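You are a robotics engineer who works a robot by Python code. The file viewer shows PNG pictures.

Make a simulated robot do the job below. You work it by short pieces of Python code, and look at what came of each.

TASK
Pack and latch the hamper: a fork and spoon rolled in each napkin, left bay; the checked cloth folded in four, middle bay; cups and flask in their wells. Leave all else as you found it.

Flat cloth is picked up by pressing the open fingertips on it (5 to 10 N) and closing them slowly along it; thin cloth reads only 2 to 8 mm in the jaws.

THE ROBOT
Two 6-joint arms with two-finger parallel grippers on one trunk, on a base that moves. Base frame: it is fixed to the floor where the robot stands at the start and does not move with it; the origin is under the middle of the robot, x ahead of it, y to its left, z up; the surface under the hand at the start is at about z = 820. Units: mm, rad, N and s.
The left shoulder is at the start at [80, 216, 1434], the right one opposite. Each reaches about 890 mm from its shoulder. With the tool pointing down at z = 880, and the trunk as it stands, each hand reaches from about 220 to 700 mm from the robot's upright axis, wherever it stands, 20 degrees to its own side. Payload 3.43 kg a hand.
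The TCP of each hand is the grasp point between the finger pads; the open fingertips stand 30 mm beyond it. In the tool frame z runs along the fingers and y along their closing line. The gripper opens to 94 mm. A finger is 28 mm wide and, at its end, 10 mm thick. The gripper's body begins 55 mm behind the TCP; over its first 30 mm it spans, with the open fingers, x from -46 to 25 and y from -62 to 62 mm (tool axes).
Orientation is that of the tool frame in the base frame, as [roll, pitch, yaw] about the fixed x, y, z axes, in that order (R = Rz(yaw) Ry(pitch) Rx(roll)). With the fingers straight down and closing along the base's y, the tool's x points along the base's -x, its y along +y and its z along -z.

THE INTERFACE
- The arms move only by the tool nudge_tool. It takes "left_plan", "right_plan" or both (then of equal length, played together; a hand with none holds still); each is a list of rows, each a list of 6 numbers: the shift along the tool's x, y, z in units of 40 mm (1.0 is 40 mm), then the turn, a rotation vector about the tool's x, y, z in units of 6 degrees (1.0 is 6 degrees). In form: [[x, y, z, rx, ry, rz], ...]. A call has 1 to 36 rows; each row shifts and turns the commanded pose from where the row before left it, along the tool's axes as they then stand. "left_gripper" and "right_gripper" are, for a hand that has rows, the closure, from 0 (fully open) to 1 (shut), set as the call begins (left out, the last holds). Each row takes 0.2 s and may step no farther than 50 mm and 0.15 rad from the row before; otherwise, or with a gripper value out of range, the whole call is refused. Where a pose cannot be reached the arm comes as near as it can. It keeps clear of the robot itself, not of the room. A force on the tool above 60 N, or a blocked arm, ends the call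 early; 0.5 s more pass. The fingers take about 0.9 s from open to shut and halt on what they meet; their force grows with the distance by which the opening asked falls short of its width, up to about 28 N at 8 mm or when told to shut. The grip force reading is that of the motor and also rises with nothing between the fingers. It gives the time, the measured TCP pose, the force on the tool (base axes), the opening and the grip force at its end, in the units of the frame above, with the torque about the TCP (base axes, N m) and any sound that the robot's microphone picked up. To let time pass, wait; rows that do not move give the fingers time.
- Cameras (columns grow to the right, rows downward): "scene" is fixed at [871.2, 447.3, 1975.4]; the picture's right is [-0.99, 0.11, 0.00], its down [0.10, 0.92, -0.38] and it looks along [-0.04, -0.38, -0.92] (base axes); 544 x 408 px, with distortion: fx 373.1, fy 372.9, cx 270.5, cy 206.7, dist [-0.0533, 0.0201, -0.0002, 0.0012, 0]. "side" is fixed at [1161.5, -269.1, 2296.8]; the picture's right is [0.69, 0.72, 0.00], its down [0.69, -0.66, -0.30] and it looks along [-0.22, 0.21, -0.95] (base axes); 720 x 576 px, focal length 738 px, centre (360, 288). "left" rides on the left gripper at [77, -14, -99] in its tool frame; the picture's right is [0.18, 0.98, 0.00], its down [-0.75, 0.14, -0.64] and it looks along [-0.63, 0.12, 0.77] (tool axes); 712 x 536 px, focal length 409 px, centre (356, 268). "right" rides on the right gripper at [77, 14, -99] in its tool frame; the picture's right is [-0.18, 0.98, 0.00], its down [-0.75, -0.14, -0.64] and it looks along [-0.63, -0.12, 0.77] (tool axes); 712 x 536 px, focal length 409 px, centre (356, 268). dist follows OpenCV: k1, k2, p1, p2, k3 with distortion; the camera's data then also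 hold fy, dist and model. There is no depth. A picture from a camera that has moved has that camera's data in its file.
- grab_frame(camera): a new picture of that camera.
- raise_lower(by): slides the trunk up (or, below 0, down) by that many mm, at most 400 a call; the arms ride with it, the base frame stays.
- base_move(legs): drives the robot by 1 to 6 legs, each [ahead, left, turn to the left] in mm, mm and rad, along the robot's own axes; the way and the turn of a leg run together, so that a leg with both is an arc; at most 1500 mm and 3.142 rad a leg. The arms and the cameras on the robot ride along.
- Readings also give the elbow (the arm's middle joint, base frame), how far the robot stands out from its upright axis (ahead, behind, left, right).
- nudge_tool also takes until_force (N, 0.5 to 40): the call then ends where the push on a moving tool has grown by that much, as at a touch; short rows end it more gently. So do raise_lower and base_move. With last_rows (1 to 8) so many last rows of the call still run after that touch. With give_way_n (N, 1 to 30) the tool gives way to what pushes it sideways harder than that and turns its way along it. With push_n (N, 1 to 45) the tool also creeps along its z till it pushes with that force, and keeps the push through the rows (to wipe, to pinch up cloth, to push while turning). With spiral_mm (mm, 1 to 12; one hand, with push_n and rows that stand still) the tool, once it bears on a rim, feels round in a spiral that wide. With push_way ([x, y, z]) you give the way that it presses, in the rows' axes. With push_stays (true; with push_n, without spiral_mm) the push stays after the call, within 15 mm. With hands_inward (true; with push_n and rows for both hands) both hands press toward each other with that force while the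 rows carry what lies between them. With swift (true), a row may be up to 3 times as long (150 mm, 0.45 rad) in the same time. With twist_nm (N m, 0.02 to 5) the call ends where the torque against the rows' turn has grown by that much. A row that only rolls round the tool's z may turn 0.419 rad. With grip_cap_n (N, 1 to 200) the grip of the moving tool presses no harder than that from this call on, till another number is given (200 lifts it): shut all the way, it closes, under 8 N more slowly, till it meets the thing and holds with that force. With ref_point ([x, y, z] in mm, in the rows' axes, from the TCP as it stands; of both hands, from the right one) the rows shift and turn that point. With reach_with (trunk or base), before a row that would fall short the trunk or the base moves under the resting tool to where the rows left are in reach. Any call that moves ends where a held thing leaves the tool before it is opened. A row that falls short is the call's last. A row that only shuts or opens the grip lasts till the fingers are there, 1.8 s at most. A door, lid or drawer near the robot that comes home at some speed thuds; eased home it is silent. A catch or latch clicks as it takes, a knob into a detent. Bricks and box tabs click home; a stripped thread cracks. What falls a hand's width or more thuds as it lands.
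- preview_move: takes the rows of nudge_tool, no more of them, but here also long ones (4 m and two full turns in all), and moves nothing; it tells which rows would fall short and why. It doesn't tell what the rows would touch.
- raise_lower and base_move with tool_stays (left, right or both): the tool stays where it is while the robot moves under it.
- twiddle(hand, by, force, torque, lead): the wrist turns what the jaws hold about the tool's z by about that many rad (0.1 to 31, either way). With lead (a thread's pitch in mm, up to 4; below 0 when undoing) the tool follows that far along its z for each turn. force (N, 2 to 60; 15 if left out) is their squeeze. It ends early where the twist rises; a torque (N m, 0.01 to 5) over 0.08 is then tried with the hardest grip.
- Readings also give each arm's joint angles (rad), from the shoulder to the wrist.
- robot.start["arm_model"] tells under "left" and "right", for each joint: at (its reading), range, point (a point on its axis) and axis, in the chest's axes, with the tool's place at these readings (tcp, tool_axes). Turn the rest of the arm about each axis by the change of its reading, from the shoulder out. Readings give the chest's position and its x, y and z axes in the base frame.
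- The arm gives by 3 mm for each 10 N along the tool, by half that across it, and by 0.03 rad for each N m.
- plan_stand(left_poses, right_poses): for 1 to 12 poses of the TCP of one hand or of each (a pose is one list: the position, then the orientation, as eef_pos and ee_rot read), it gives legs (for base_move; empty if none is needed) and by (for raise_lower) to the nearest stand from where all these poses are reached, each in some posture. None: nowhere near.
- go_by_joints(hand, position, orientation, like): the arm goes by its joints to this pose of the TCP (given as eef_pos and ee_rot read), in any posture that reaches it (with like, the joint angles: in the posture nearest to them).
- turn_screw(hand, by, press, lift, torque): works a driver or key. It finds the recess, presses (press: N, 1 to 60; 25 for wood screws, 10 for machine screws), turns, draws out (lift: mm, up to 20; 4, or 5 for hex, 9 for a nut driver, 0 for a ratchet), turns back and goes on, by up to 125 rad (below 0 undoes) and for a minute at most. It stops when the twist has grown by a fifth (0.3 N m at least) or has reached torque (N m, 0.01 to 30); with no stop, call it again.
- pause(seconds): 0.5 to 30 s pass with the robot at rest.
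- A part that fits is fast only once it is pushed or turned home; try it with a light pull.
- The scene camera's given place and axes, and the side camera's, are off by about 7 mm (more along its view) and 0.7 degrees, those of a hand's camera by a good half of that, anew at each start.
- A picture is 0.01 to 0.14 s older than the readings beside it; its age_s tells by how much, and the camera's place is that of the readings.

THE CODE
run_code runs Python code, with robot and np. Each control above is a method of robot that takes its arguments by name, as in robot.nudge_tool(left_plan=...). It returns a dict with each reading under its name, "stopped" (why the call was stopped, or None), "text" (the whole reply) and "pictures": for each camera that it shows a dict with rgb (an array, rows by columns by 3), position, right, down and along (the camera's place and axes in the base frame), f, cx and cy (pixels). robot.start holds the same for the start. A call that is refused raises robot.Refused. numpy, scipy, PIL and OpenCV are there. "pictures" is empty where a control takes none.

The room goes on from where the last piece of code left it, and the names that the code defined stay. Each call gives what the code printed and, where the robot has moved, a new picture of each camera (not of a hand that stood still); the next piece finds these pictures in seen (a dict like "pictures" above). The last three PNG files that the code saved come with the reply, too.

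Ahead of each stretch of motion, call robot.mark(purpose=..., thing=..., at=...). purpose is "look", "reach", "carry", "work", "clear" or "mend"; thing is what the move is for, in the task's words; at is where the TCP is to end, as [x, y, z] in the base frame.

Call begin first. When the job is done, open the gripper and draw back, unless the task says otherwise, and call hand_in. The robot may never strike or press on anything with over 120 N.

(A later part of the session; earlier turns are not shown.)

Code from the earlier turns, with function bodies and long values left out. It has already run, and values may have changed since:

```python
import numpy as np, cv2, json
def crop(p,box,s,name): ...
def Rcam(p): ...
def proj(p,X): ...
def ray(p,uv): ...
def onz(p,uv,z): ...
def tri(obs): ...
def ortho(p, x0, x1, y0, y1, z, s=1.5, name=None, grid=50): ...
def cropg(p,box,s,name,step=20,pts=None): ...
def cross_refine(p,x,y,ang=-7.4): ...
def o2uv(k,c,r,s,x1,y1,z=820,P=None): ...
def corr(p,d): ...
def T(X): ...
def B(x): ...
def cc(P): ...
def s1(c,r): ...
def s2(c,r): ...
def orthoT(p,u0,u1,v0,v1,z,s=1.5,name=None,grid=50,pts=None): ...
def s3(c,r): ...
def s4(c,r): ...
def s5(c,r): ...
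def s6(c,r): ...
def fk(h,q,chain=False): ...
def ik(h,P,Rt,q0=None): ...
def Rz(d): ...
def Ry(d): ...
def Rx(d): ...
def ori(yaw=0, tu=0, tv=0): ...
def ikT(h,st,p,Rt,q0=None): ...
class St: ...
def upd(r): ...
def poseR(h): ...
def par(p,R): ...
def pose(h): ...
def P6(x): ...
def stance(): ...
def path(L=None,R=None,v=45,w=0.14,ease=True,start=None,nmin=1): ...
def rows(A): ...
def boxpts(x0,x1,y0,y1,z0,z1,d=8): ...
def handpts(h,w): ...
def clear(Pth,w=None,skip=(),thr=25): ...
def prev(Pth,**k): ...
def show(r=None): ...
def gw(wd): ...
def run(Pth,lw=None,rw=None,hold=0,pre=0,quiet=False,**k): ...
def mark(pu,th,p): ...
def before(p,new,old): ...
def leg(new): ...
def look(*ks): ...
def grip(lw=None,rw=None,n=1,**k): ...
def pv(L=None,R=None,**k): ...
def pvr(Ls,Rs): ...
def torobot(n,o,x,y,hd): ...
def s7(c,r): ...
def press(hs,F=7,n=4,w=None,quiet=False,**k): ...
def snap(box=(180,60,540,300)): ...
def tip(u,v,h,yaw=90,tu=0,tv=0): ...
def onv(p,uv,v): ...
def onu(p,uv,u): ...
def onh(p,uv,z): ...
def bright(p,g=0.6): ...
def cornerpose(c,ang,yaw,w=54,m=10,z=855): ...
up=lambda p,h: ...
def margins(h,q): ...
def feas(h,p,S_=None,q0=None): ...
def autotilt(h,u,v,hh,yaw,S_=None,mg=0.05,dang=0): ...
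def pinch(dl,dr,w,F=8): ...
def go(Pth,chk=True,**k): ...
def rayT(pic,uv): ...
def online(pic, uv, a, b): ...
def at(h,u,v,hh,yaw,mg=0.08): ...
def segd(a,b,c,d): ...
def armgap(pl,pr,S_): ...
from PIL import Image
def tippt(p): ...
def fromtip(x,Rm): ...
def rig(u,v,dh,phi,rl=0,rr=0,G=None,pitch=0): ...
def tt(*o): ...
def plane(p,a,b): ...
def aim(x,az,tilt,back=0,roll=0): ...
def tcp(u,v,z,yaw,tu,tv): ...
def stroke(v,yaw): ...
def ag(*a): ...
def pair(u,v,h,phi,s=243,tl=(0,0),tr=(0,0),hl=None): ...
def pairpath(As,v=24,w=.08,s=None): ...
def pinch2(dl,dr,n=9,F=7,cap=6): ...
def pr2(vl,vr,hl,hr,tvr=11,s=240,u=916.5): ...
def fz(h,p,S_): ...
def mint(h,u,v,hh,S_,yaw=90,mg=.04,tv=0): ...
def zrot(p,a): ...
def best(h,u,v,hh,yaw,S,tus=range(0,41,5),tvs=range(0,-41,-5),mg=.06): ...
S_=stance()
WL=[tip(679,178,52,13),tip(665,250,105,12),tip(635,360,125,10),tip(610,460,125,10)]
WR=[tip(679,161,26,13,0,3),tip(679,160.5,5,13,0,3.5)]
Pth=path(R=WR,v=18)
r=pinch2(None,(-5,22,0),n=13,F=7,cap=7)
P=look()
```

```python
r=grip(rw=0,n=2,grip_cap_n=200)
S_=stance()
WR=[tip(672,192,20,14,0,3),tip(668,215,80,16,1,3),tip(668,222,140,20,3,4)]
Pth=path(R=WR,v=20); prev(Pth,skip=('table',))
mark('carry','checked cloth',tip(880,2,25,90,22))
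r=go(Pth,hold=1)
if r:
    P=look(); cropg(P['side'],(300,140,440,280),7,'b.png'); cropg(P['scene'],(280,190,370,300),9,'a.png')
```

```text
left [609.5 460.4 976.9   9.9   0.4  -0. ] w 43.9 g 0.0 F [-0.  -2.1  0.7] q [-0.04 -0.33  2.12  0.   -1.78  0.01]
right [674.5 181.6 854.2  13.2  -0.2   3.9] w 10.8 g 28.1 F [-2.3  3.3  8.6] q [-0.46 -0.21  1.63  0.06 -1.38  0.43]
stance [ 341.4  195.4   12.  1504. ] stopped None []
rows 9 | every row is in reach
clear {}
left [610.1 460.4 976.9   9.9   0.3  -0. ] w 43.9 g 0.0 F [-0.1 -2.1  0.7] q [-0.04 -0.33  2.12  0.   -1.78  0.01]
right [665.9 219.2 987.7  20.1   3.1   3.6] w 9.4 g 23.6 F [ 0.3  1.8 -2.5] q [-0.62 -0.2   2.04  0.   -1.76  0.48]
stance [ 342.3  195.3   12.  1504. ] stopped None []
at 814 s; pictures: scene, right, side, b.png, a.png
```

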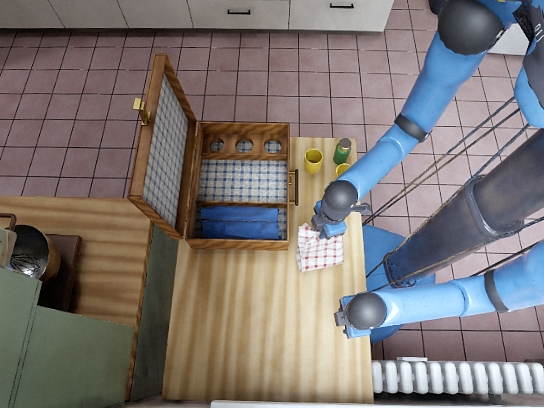

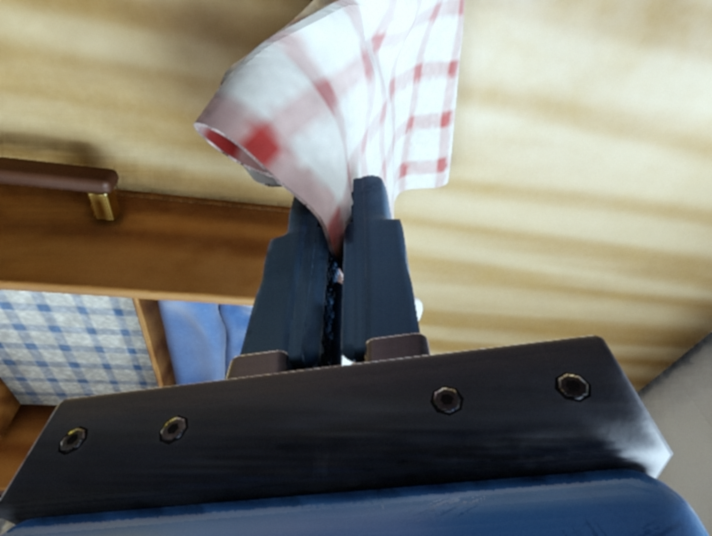

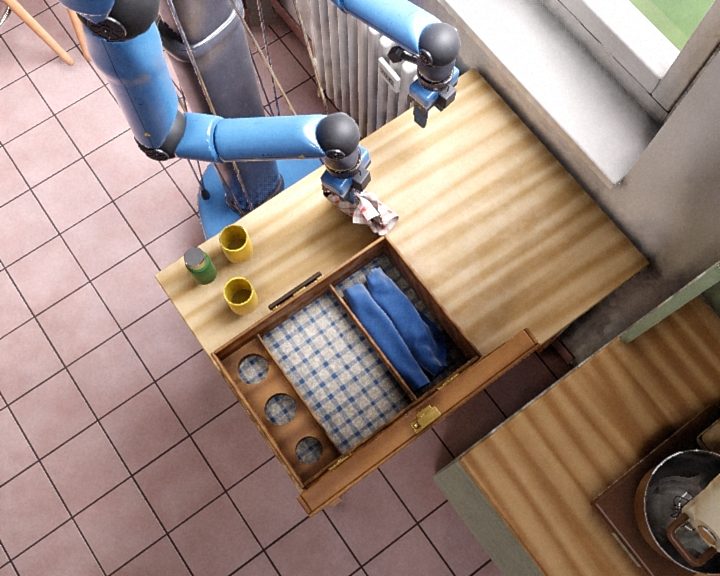

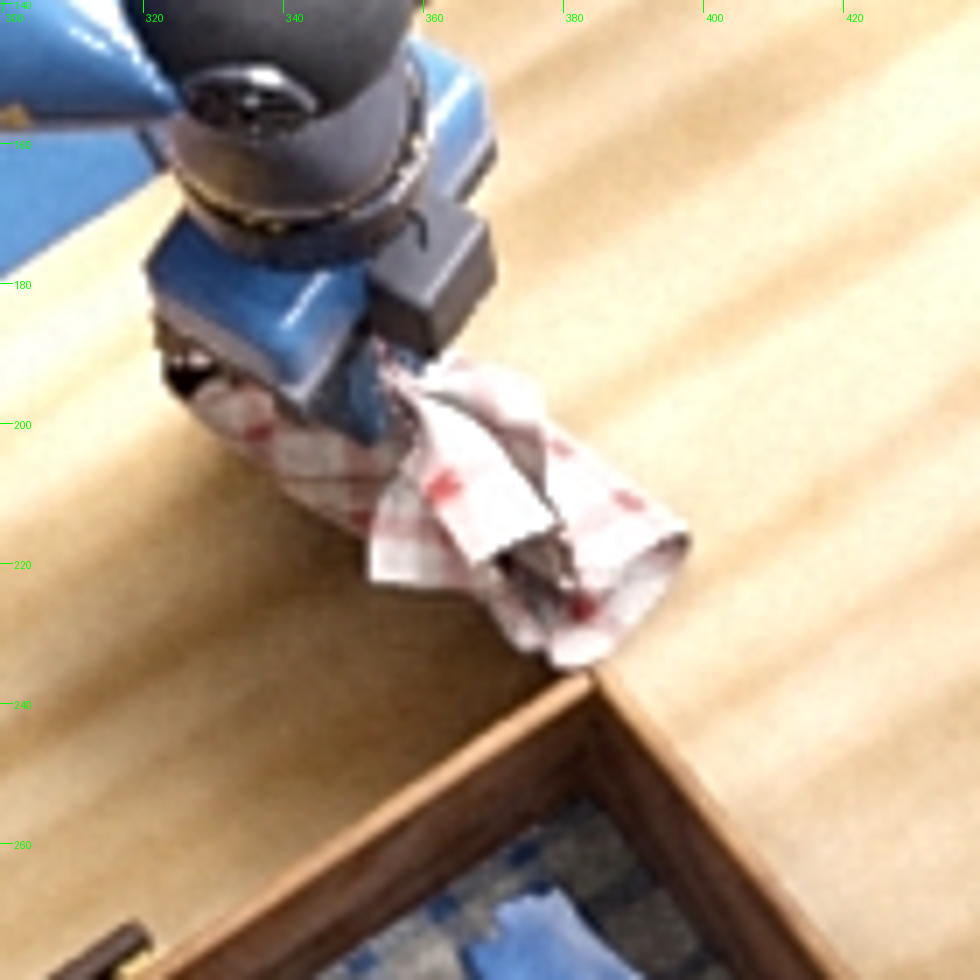

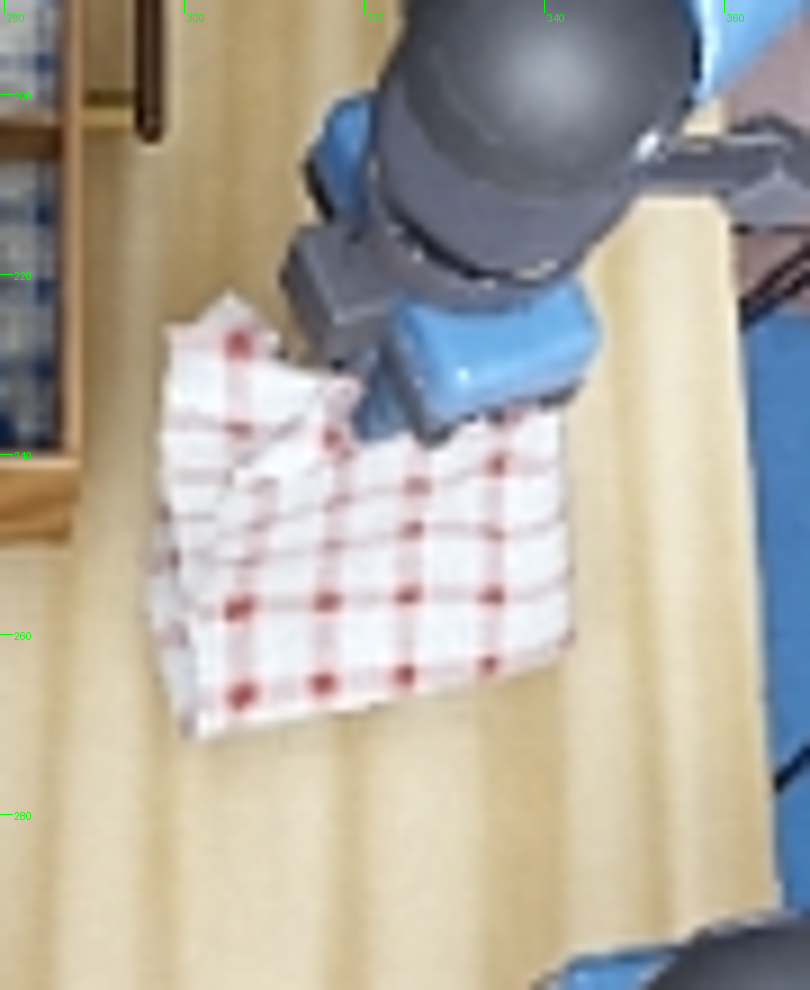

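```python
WR=[tip(676,218,220,30,12,11),tip(708,172,288,47,25,18),tip(830,55,296,78,27,5),tip(940,6,268,90,21,0),tip(1012,3,205,90,18,0)]
Pth=path(R=WR,v=24,w=.1); prev(Pth)
print([fz('right',p,S_)[1] for p in Pth['right']])
r=go(Pth,hold=3)
if r:
    P=look(); cropg(P['side'],(240,270,460,490),4.5,'b.png'); cropg(P['scene'],(180,120,310,260),7,'a.png')
```

```text
rows 26 | right hand would fall short: row 9 (row 9: joint 3 at its end (1 is at the shoulder); short by 21.0 mm and 0.105 rad; another posture of the arm reaches the last pose; with reach_with the robot looks for a place from which the rows are in reach)
clear {}
[0.24, 0.24, 0.22, 0.21, 0.21, 0.16, 0.1, 0.04, 0.0, 0.0, 0.0, 0.0, 0.02, 0.05, 0.08, 0.12, 0.17, 0.17, 0.16, 0.16, 0.17, 0.19, 0.22, 0.27, 0.32, 0.39, 0.41]
NOT RUN: right hand would fall short: row 9 (row 9: joint 3 at its end (1 is at the shoulder); short by 21.0 mm and 0.105 rad; another posture of the arm reaches the last pose; with reach_with the robot looks for a place from which the rows are in reach)
at 814 s; pictures: scene, side
```

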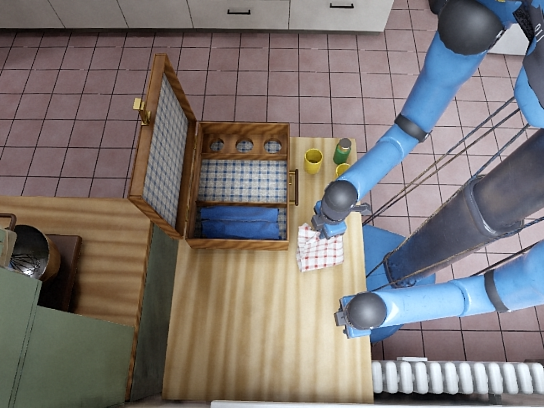

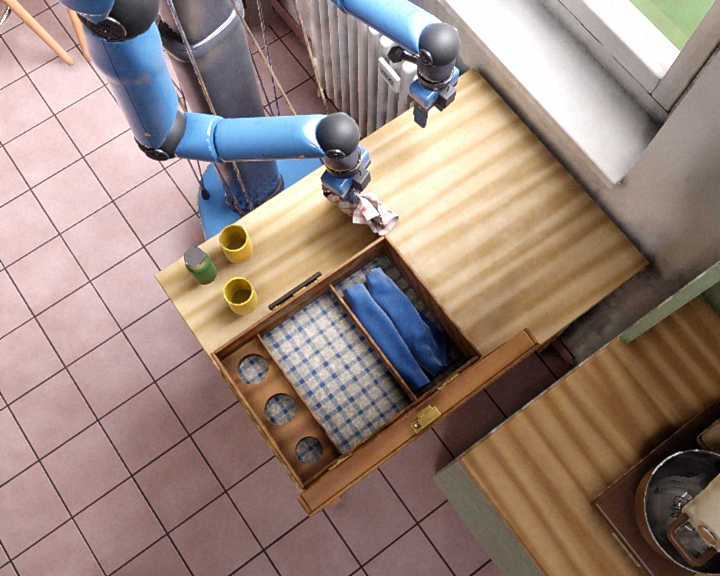

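```python
WR=[tip(682,238,215,28,11,11),tip(722,222,278,42,22,19),tip(800,125,286,66,24,10),tip(880,35,282,83,23,3),tip(960,5,258,90,20,0),tip(1012,3,205,90,18,0)]
Pth=path(R=WR,v=24,w=.1); prev(Pth)
print([fz('right',p,S_)[1] for p in Pth['right']], min(ag(pose('left'),p,S_)[0] for p in Pth['right'][:12:2]))
r=go(Pth,hold=3)
if r:
    P=look(); cropg(P['side'],(240,270,460,490),4.5,'b.png'); cropg(P['scene'],(180,120,310,260),7,'a.png')
```

```text
rows 26 | every row is in reach
clear {}
[0.24, 0.23, 0.22, 0.2, 0.2, 0.22, 0.17, 0.13, 0.11, 0.11, 0.11, 0.12, 0.13, 0.15, 0.17, 0.16, 0.15, 0.14, 0.15, 0.15, 0.17, 0.19, 0.22, 0.27, 0.32, 0.38, 0.41] 252.0
left [610.2 460.3 976.8   9.9   0.3  -0. ] w 43.9 g 0.0 F [-0.  -2.1  0.6] q [-0.04 -0.33  2.12  0.   -1.78  0.01]
right [1002.8    2.9 1053.9   89.7   18.1    0. ] w 6.5 g 15.5 F [-0.7  1.8 -0.4] q [ 0.2   0.36  1.55 -0.   -1.59 -1.56]
stance [ 342.5  195.2   12.  1504. ] stopped None []
at 822 s; pictures: scene, right, side, b.png, a.png
```

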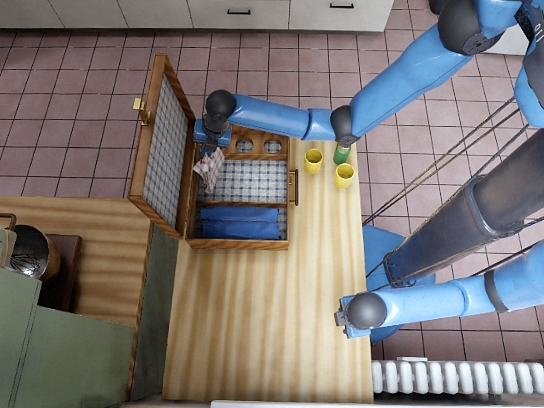

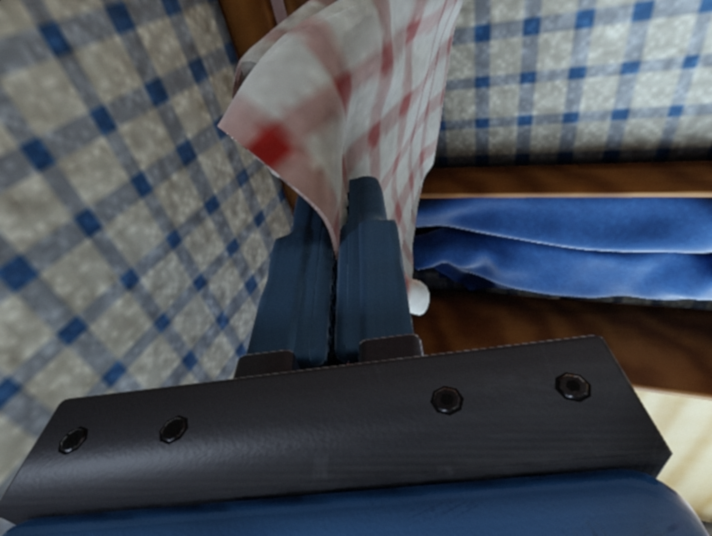

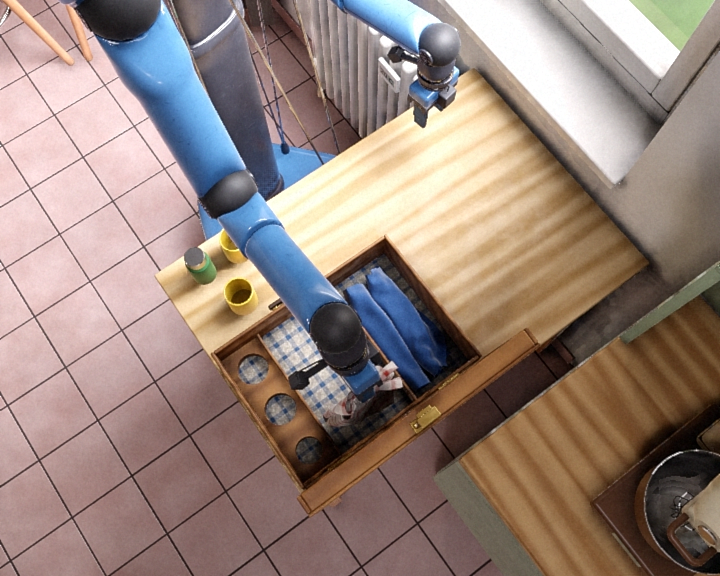

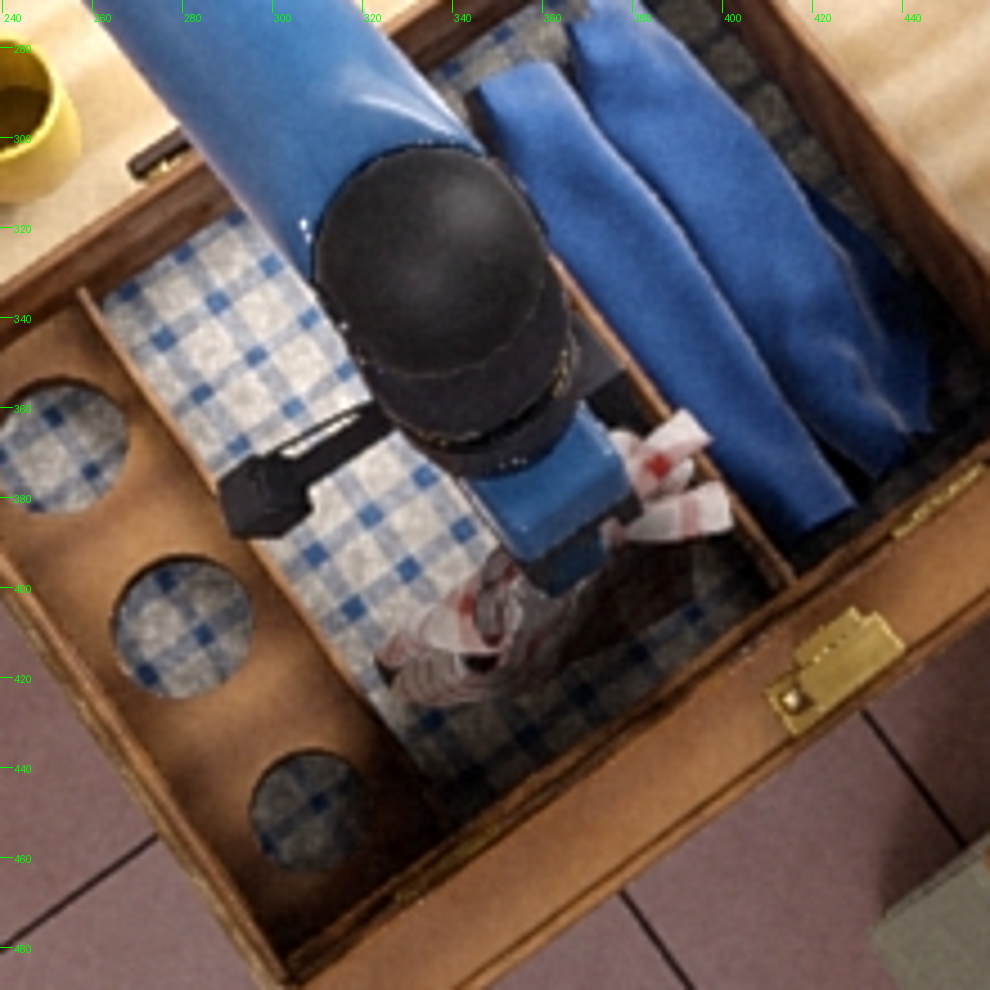

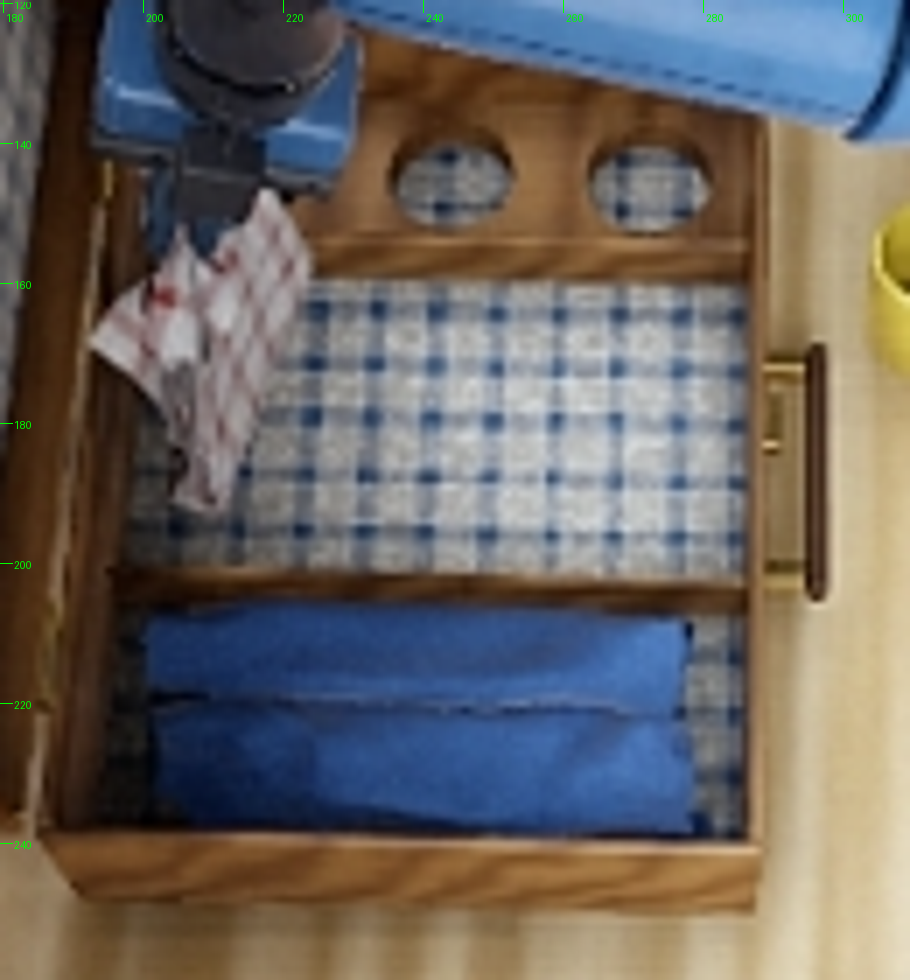

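```python
Ss,Sc,R_=P['side'],P['scene'],P['right']
print('bottom left',tt((Ss,(393,402)),(Sc,(206,191.5))), tt((Ss,(393,402)),(Sc,(210,192))))
for z in (850,870,900): print(z,np.round(onh(Ss,(393,402),z)),np.round(onh(Sc,(208,192),z)),np.round(onh(Ss,(329,424),z)),np.round(onh(Ss,(323,417),z)),np.round(onh(R_,(435,165),z)))
im=Image.fromarray(np.clip((Ss['rgb']/255.)**.55*255,0,255).astype('uint8')); cropg(np.array(im),(310,350,420,445),9,'a.png',10)
```

```text
bottom left (array([1033.4,   52.4,  856.7]), array([2., 2.])) (array([1027.1,   51.3,  845. ]), array([7.6, 7.6]))
850 [1034.   54.  850.] [1026.   50.  850.] [996. -72. 850.] [978. -74. 850.] [1015.   76.  850.]
870 [1036.   52.  870.] [1022.   59.  870.] [998. -73. 870.] [980. -75. 870.] [1011.   66.  870.]
900 [1040.   48.  900.] [1017.   72.  900.] [1002.  -74.  900.] [985. -76. 900.] [1005.   50.  900.]
at 822 s; pictures: a.png
```

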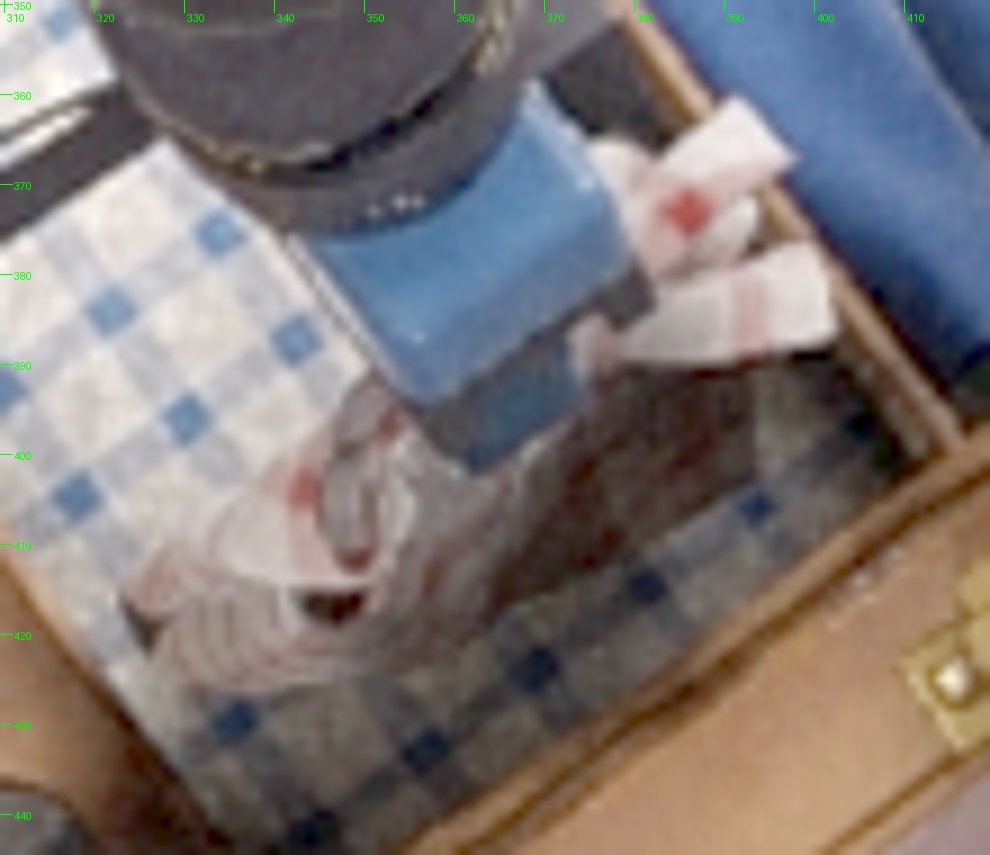

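```python
WR=[tip(1026,14,190,100,19),tip(1003,14,166,100,19),tip(960,11,121,97,19),tip(918,8,80,94,19)]
Pth=path(R=WR,v=14,w=.1); prev(Pth)
print(clear(path(R=[tip(872,5,30,92,19)],start={'right':WR[-1]}),w={'right':50}))
r=go(Pth,hold=1)
if r:
    P=look(); cropg(P['side'],(240,270,460,490),4.5,'b.png'); cropg(P['scene'],(180,120,310,260),7,'a.png')
```

```text
rows 15 | every row is in reach
clear {('right', 'body', 'lid'): (18, 3)}
{('right', 'finger', 'table'): (19, 3), ('right', 'body', 'hamN'): (14, 3)}
left [610.3 460.4 976.8   9.9   0.3  -0. ] w 43.9 g 0.0 F [-0.  -2.   0.7] q [-0.04 -0.33  2.12  0.   -1.78  0.01]
right [907.8   7.2 929.5  94.3  18.9   0.1] w 6.5 g 15.7 F [1.7 1.2 1.1] q [ 0.19  0.06  1.56 -0.   -1.29 -1.63]
stance [ 342.5  195.2   12.  1504. ] stopped None []
at 830 s; pictures: scene, right, side, b.png, a.png
```

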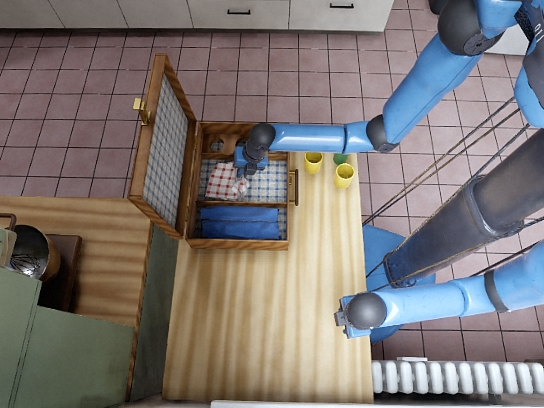

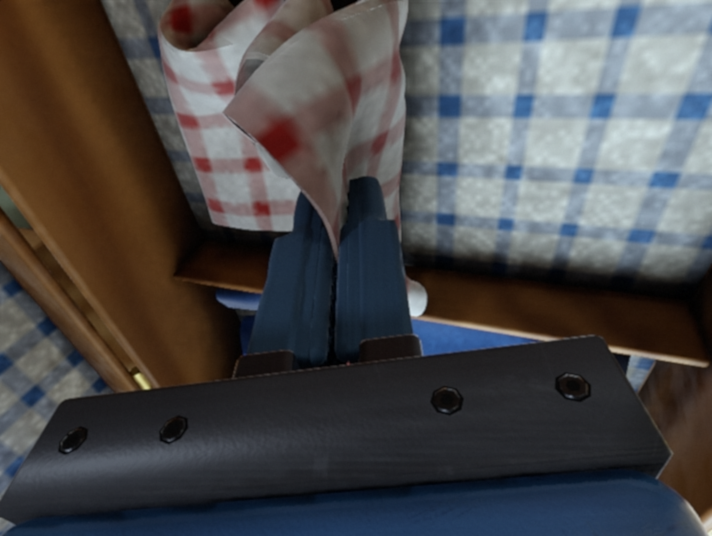

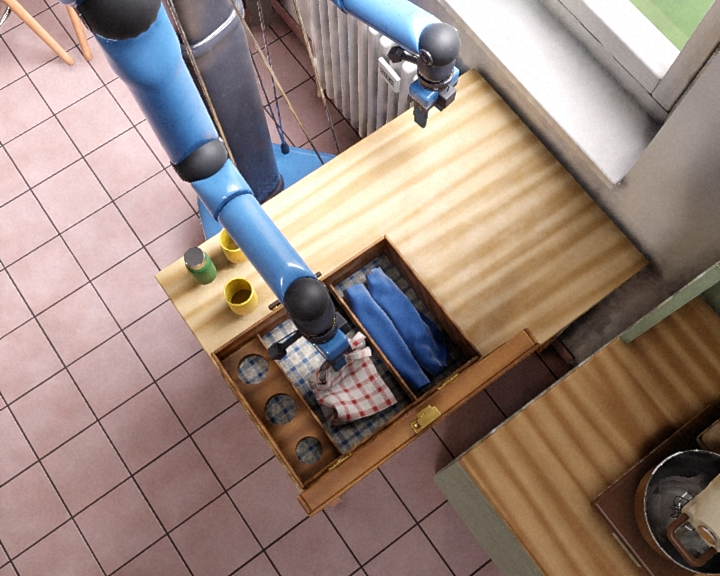

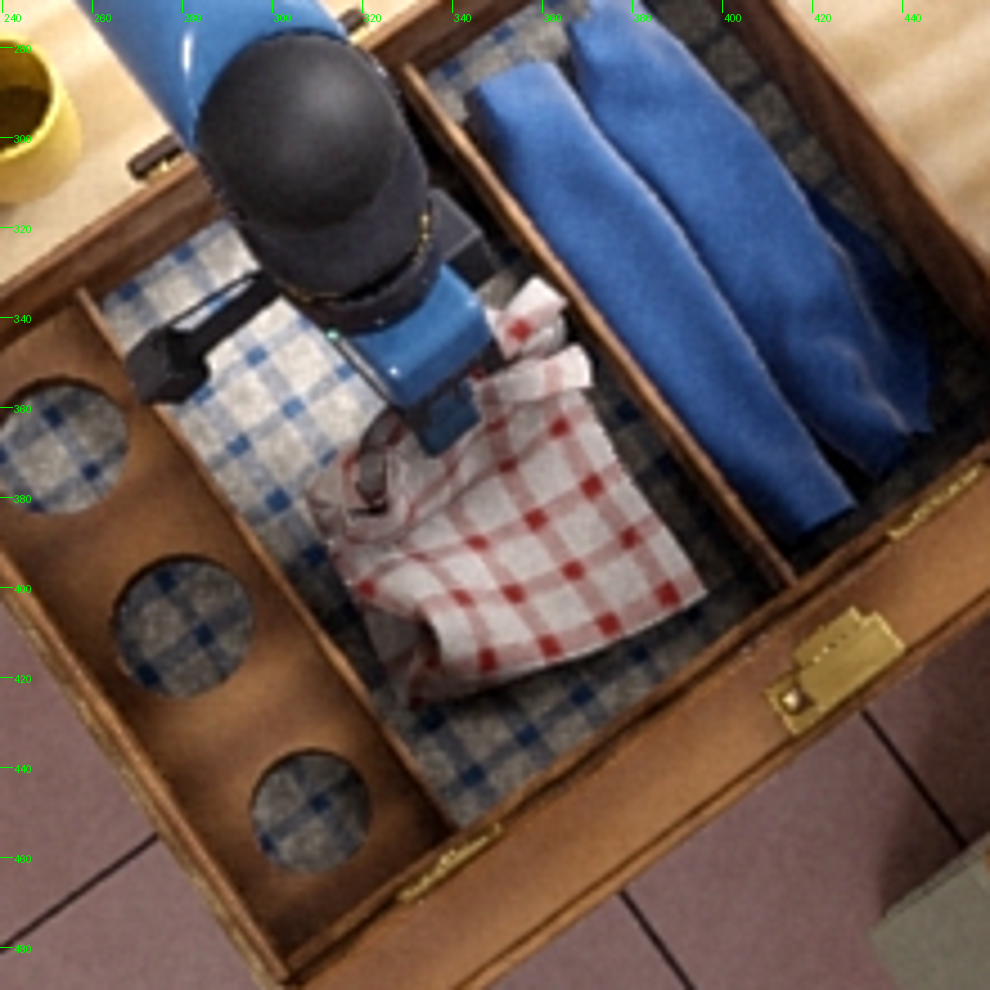

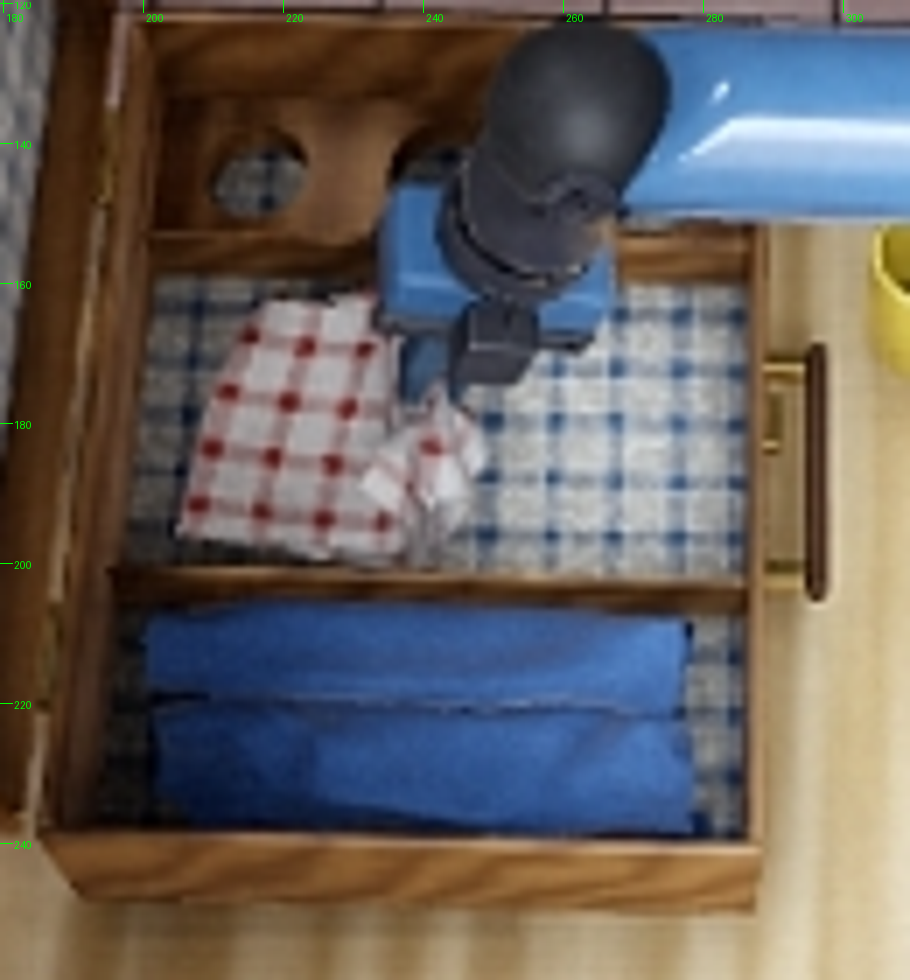

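```python
WR=[tip(888,5,52,92,19),tip(866,2,31,90,18)]
Pth=path(R=WR,v=10,w=.1); prev(Pth,w={'right':56})
r=go(Pth,hold=1)
if r:
    P=look(); cropg(P['side'],(240,270,460,490),4.5,'b.png'); cropg(P['scene'],(180,120,310,260),7,'a.png')
```

```text
rows 9 | every row is in reach
clear {('right', 'body', 'hamN'): (12, 9), ('right', 'finger', 'table'): (20, 9), ('right', 'body', 'catch'): (23, 9)}
left [610.2 460.4 976.8   9.9   0.3  -0. ] w 43.9 g 0.1 F [-0.  -2.   0.7] q [-0.04 -0.33  2.12  0.   -1.78  0.01]
right [856.8   2.8 880.6  90.1  18.   -0.3] w 6.5 g 15.5 F [0.9 1.  0. ] q [ 0.2  -0.06  1.54 -0.01 -1.17 -1.56]
stance [ 342.5  195.3   12.  1504. ] stopped None []
at 832 s; pictures: scene, right, side, b.png, a.png
```

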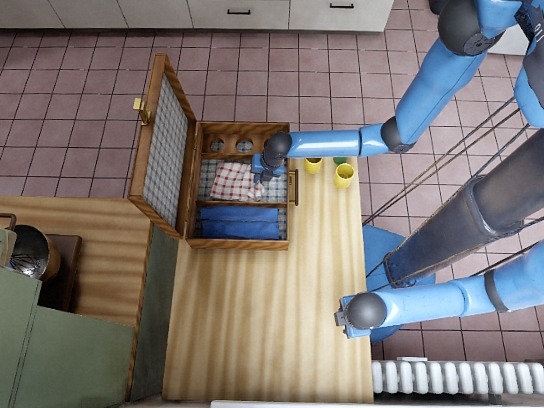

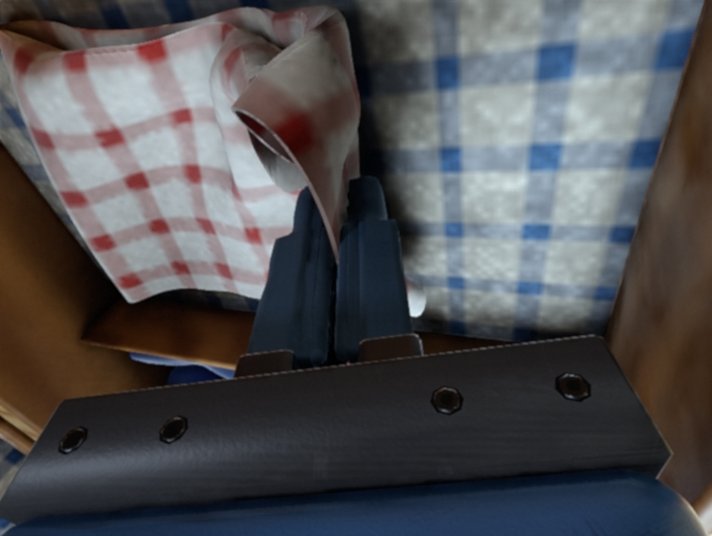

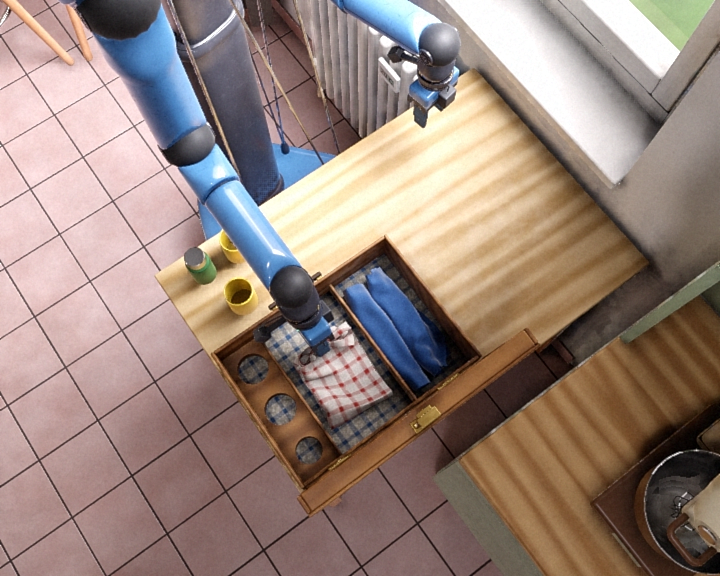

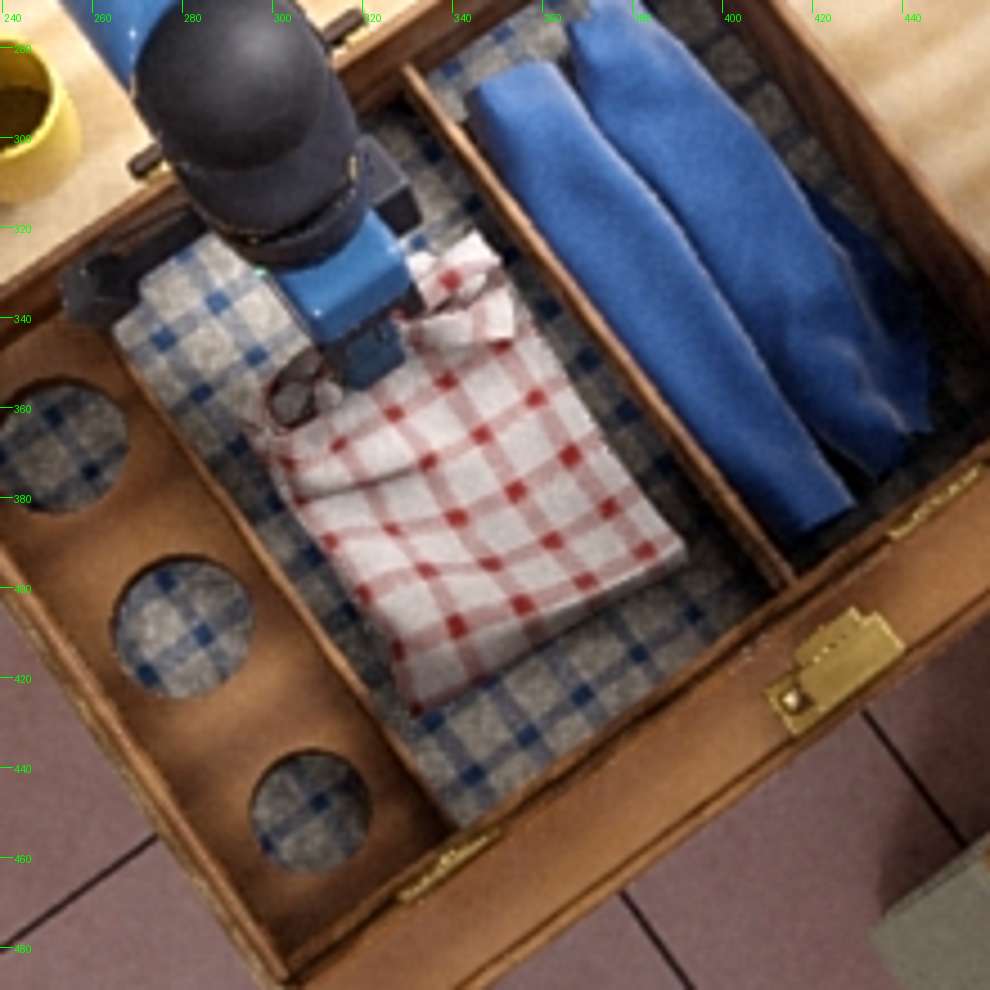

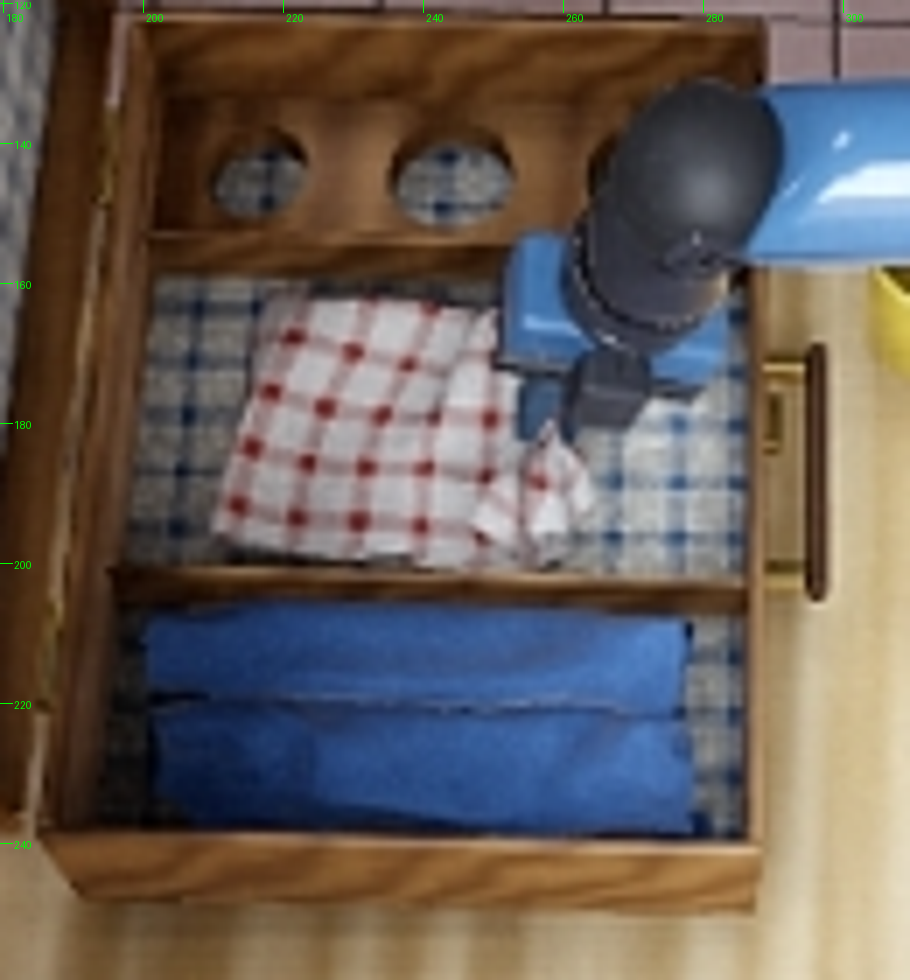

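```python
WR=[tip(850,2,31,90,9),tip(838,2,30,90,2)]
Pth=path(R=WR,v=10,w=.1); prev(Pth,w={'right':56})
mark('clear','checked cloth',WR[-1])
r=go(Pth,rw=56,hold=2)
if r:
    P=look(); cropg(P['side'],(240,270,460,490),4.5,'b.png'); cropg(P['scene'],(180,120,310,260),7,'a.png')
```

```text
rows 4 | every row is in reach
clear {('right', 'finger', 'table'): (20, 0), ('right', 'body', 'hamN'): (10, 2), ('right', 'body', 'catch'): (23, 1), ('right', 'finger', 'hamN'): (24, 4)}
left [610.1 460.3 976.8   9.9   0.3  -0. ] w 43.9 g 0.0 F [-0.  -2.   0.7] q [-0.04 -0.33  2.12  0.   -1.78  0.01]
right [837.    1.2 881.4  90.    2.1   0.3] w 56.2 g 0.1 F [0.4 2.8 0.8] q [ 0.21  0.04  1.47  0.   -1.47 -1.57]
stance [ 342.3  195.2   12.  1504. ] stopped None []
at 834 s; pictures: scene, right, side, b.png, a.png
```

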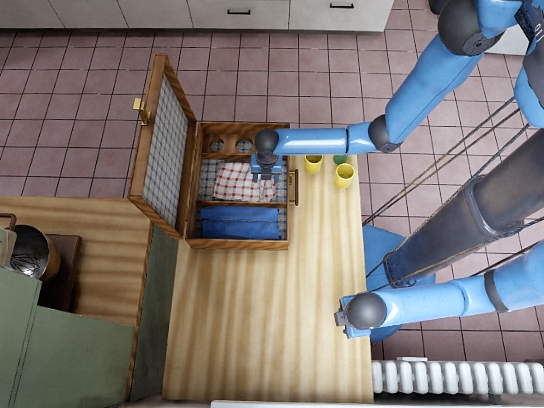

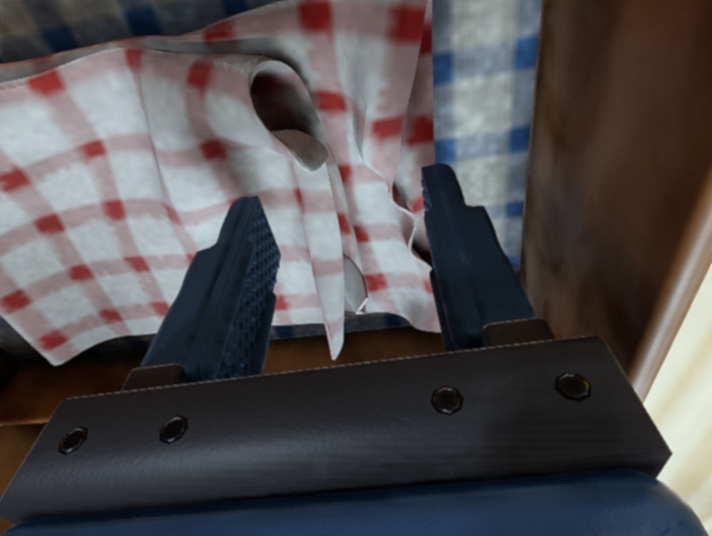

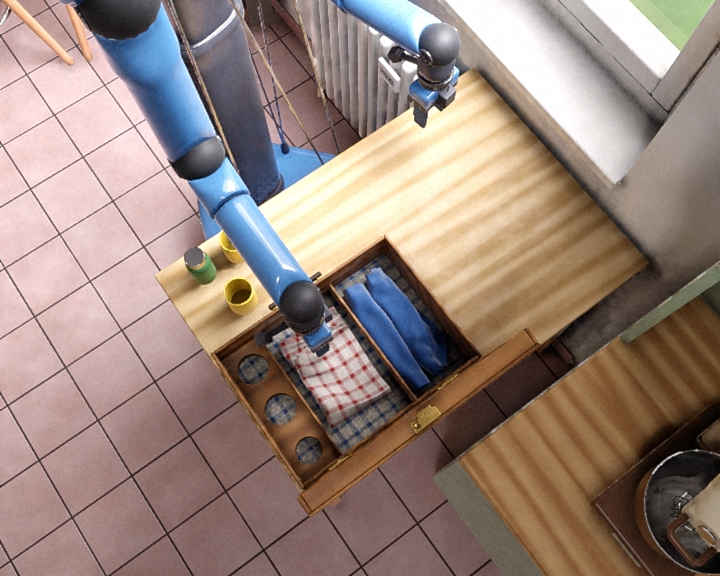

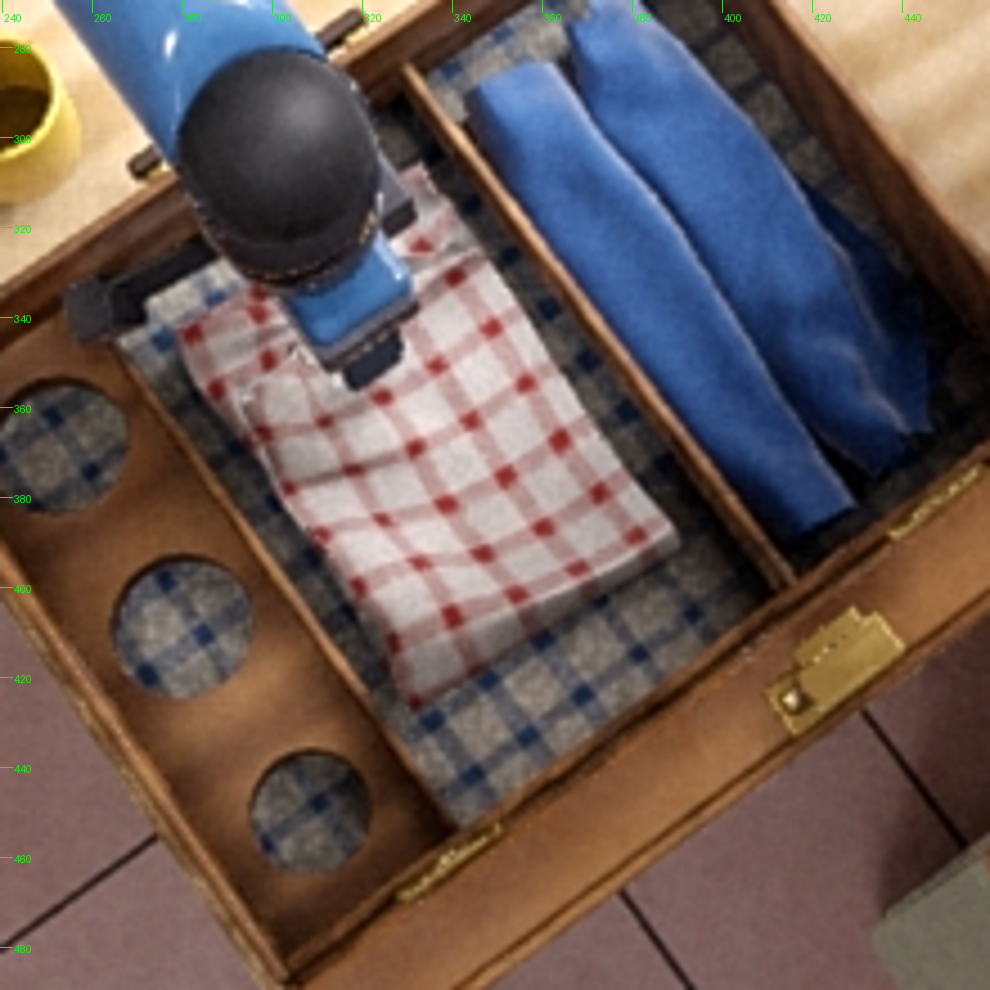

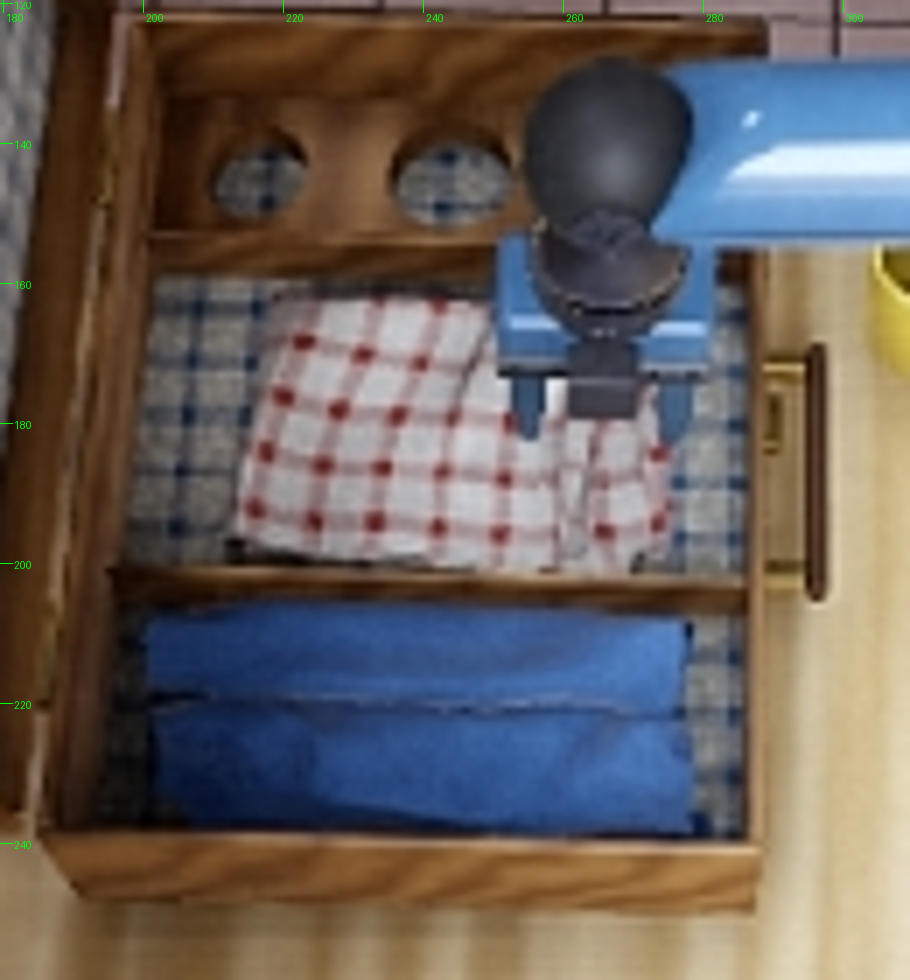

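```python
WR=[tip(822,0,28,90,-3),tip(804,-1,22,90,-8)]
Pth=path(R=WR,v=6,w=.1); print(clear(Pth,w={'right':40},skip=('table',)),clear({'right':Pth['right'][-1:]},w={'right':30},skip=('table',)),len(Pth['right']))
mark('work','checked cloth, smooth the end',WR[-1])
r=go(Pth,rw=30,hold=2)
if r:
    P=look(); cropg(P['side'],(240,270,460,490),4.5,'b.png'); cropg(P['scene'],(180,120,310,260),7,'a.png')
```

```text
{('right', 'body', 'hamN'): (13, 7), ('right', 'finger', 'hamN'): (4, 7), ('right', 'finger', 'handle'): (10, 7), ('right', 'finger', 'catch'): (12, 7)} {('right', 'finger', 'hamN'): (9, 0), ('right', 'finger', 'handle'): (15, 0), ('right', 'finger', 'catch'): (17, 0), ('right', 'body', 'hamN'): (13, 0)} 8
left [610.2 460.4 976.8   9.9   0.3  -0. ] w 43.9 g 0.0 F [-0.  -2.1  0.7] q [-0.04 -0.33  2.12  0.   -1.78  0.01]
right [808.1  -0.7 872.3  90.   -7.9   0. ] w 29.9 g 0.0 F [0.9 1.7 1.1] q [ 0.21  0.06  1.41  0.   -1.61 -1.57]
stance [ 342.4  195.2   12.  1504. ] stopped None []
at 836 s; pictures: scene, right, side, b.png, a.png
```

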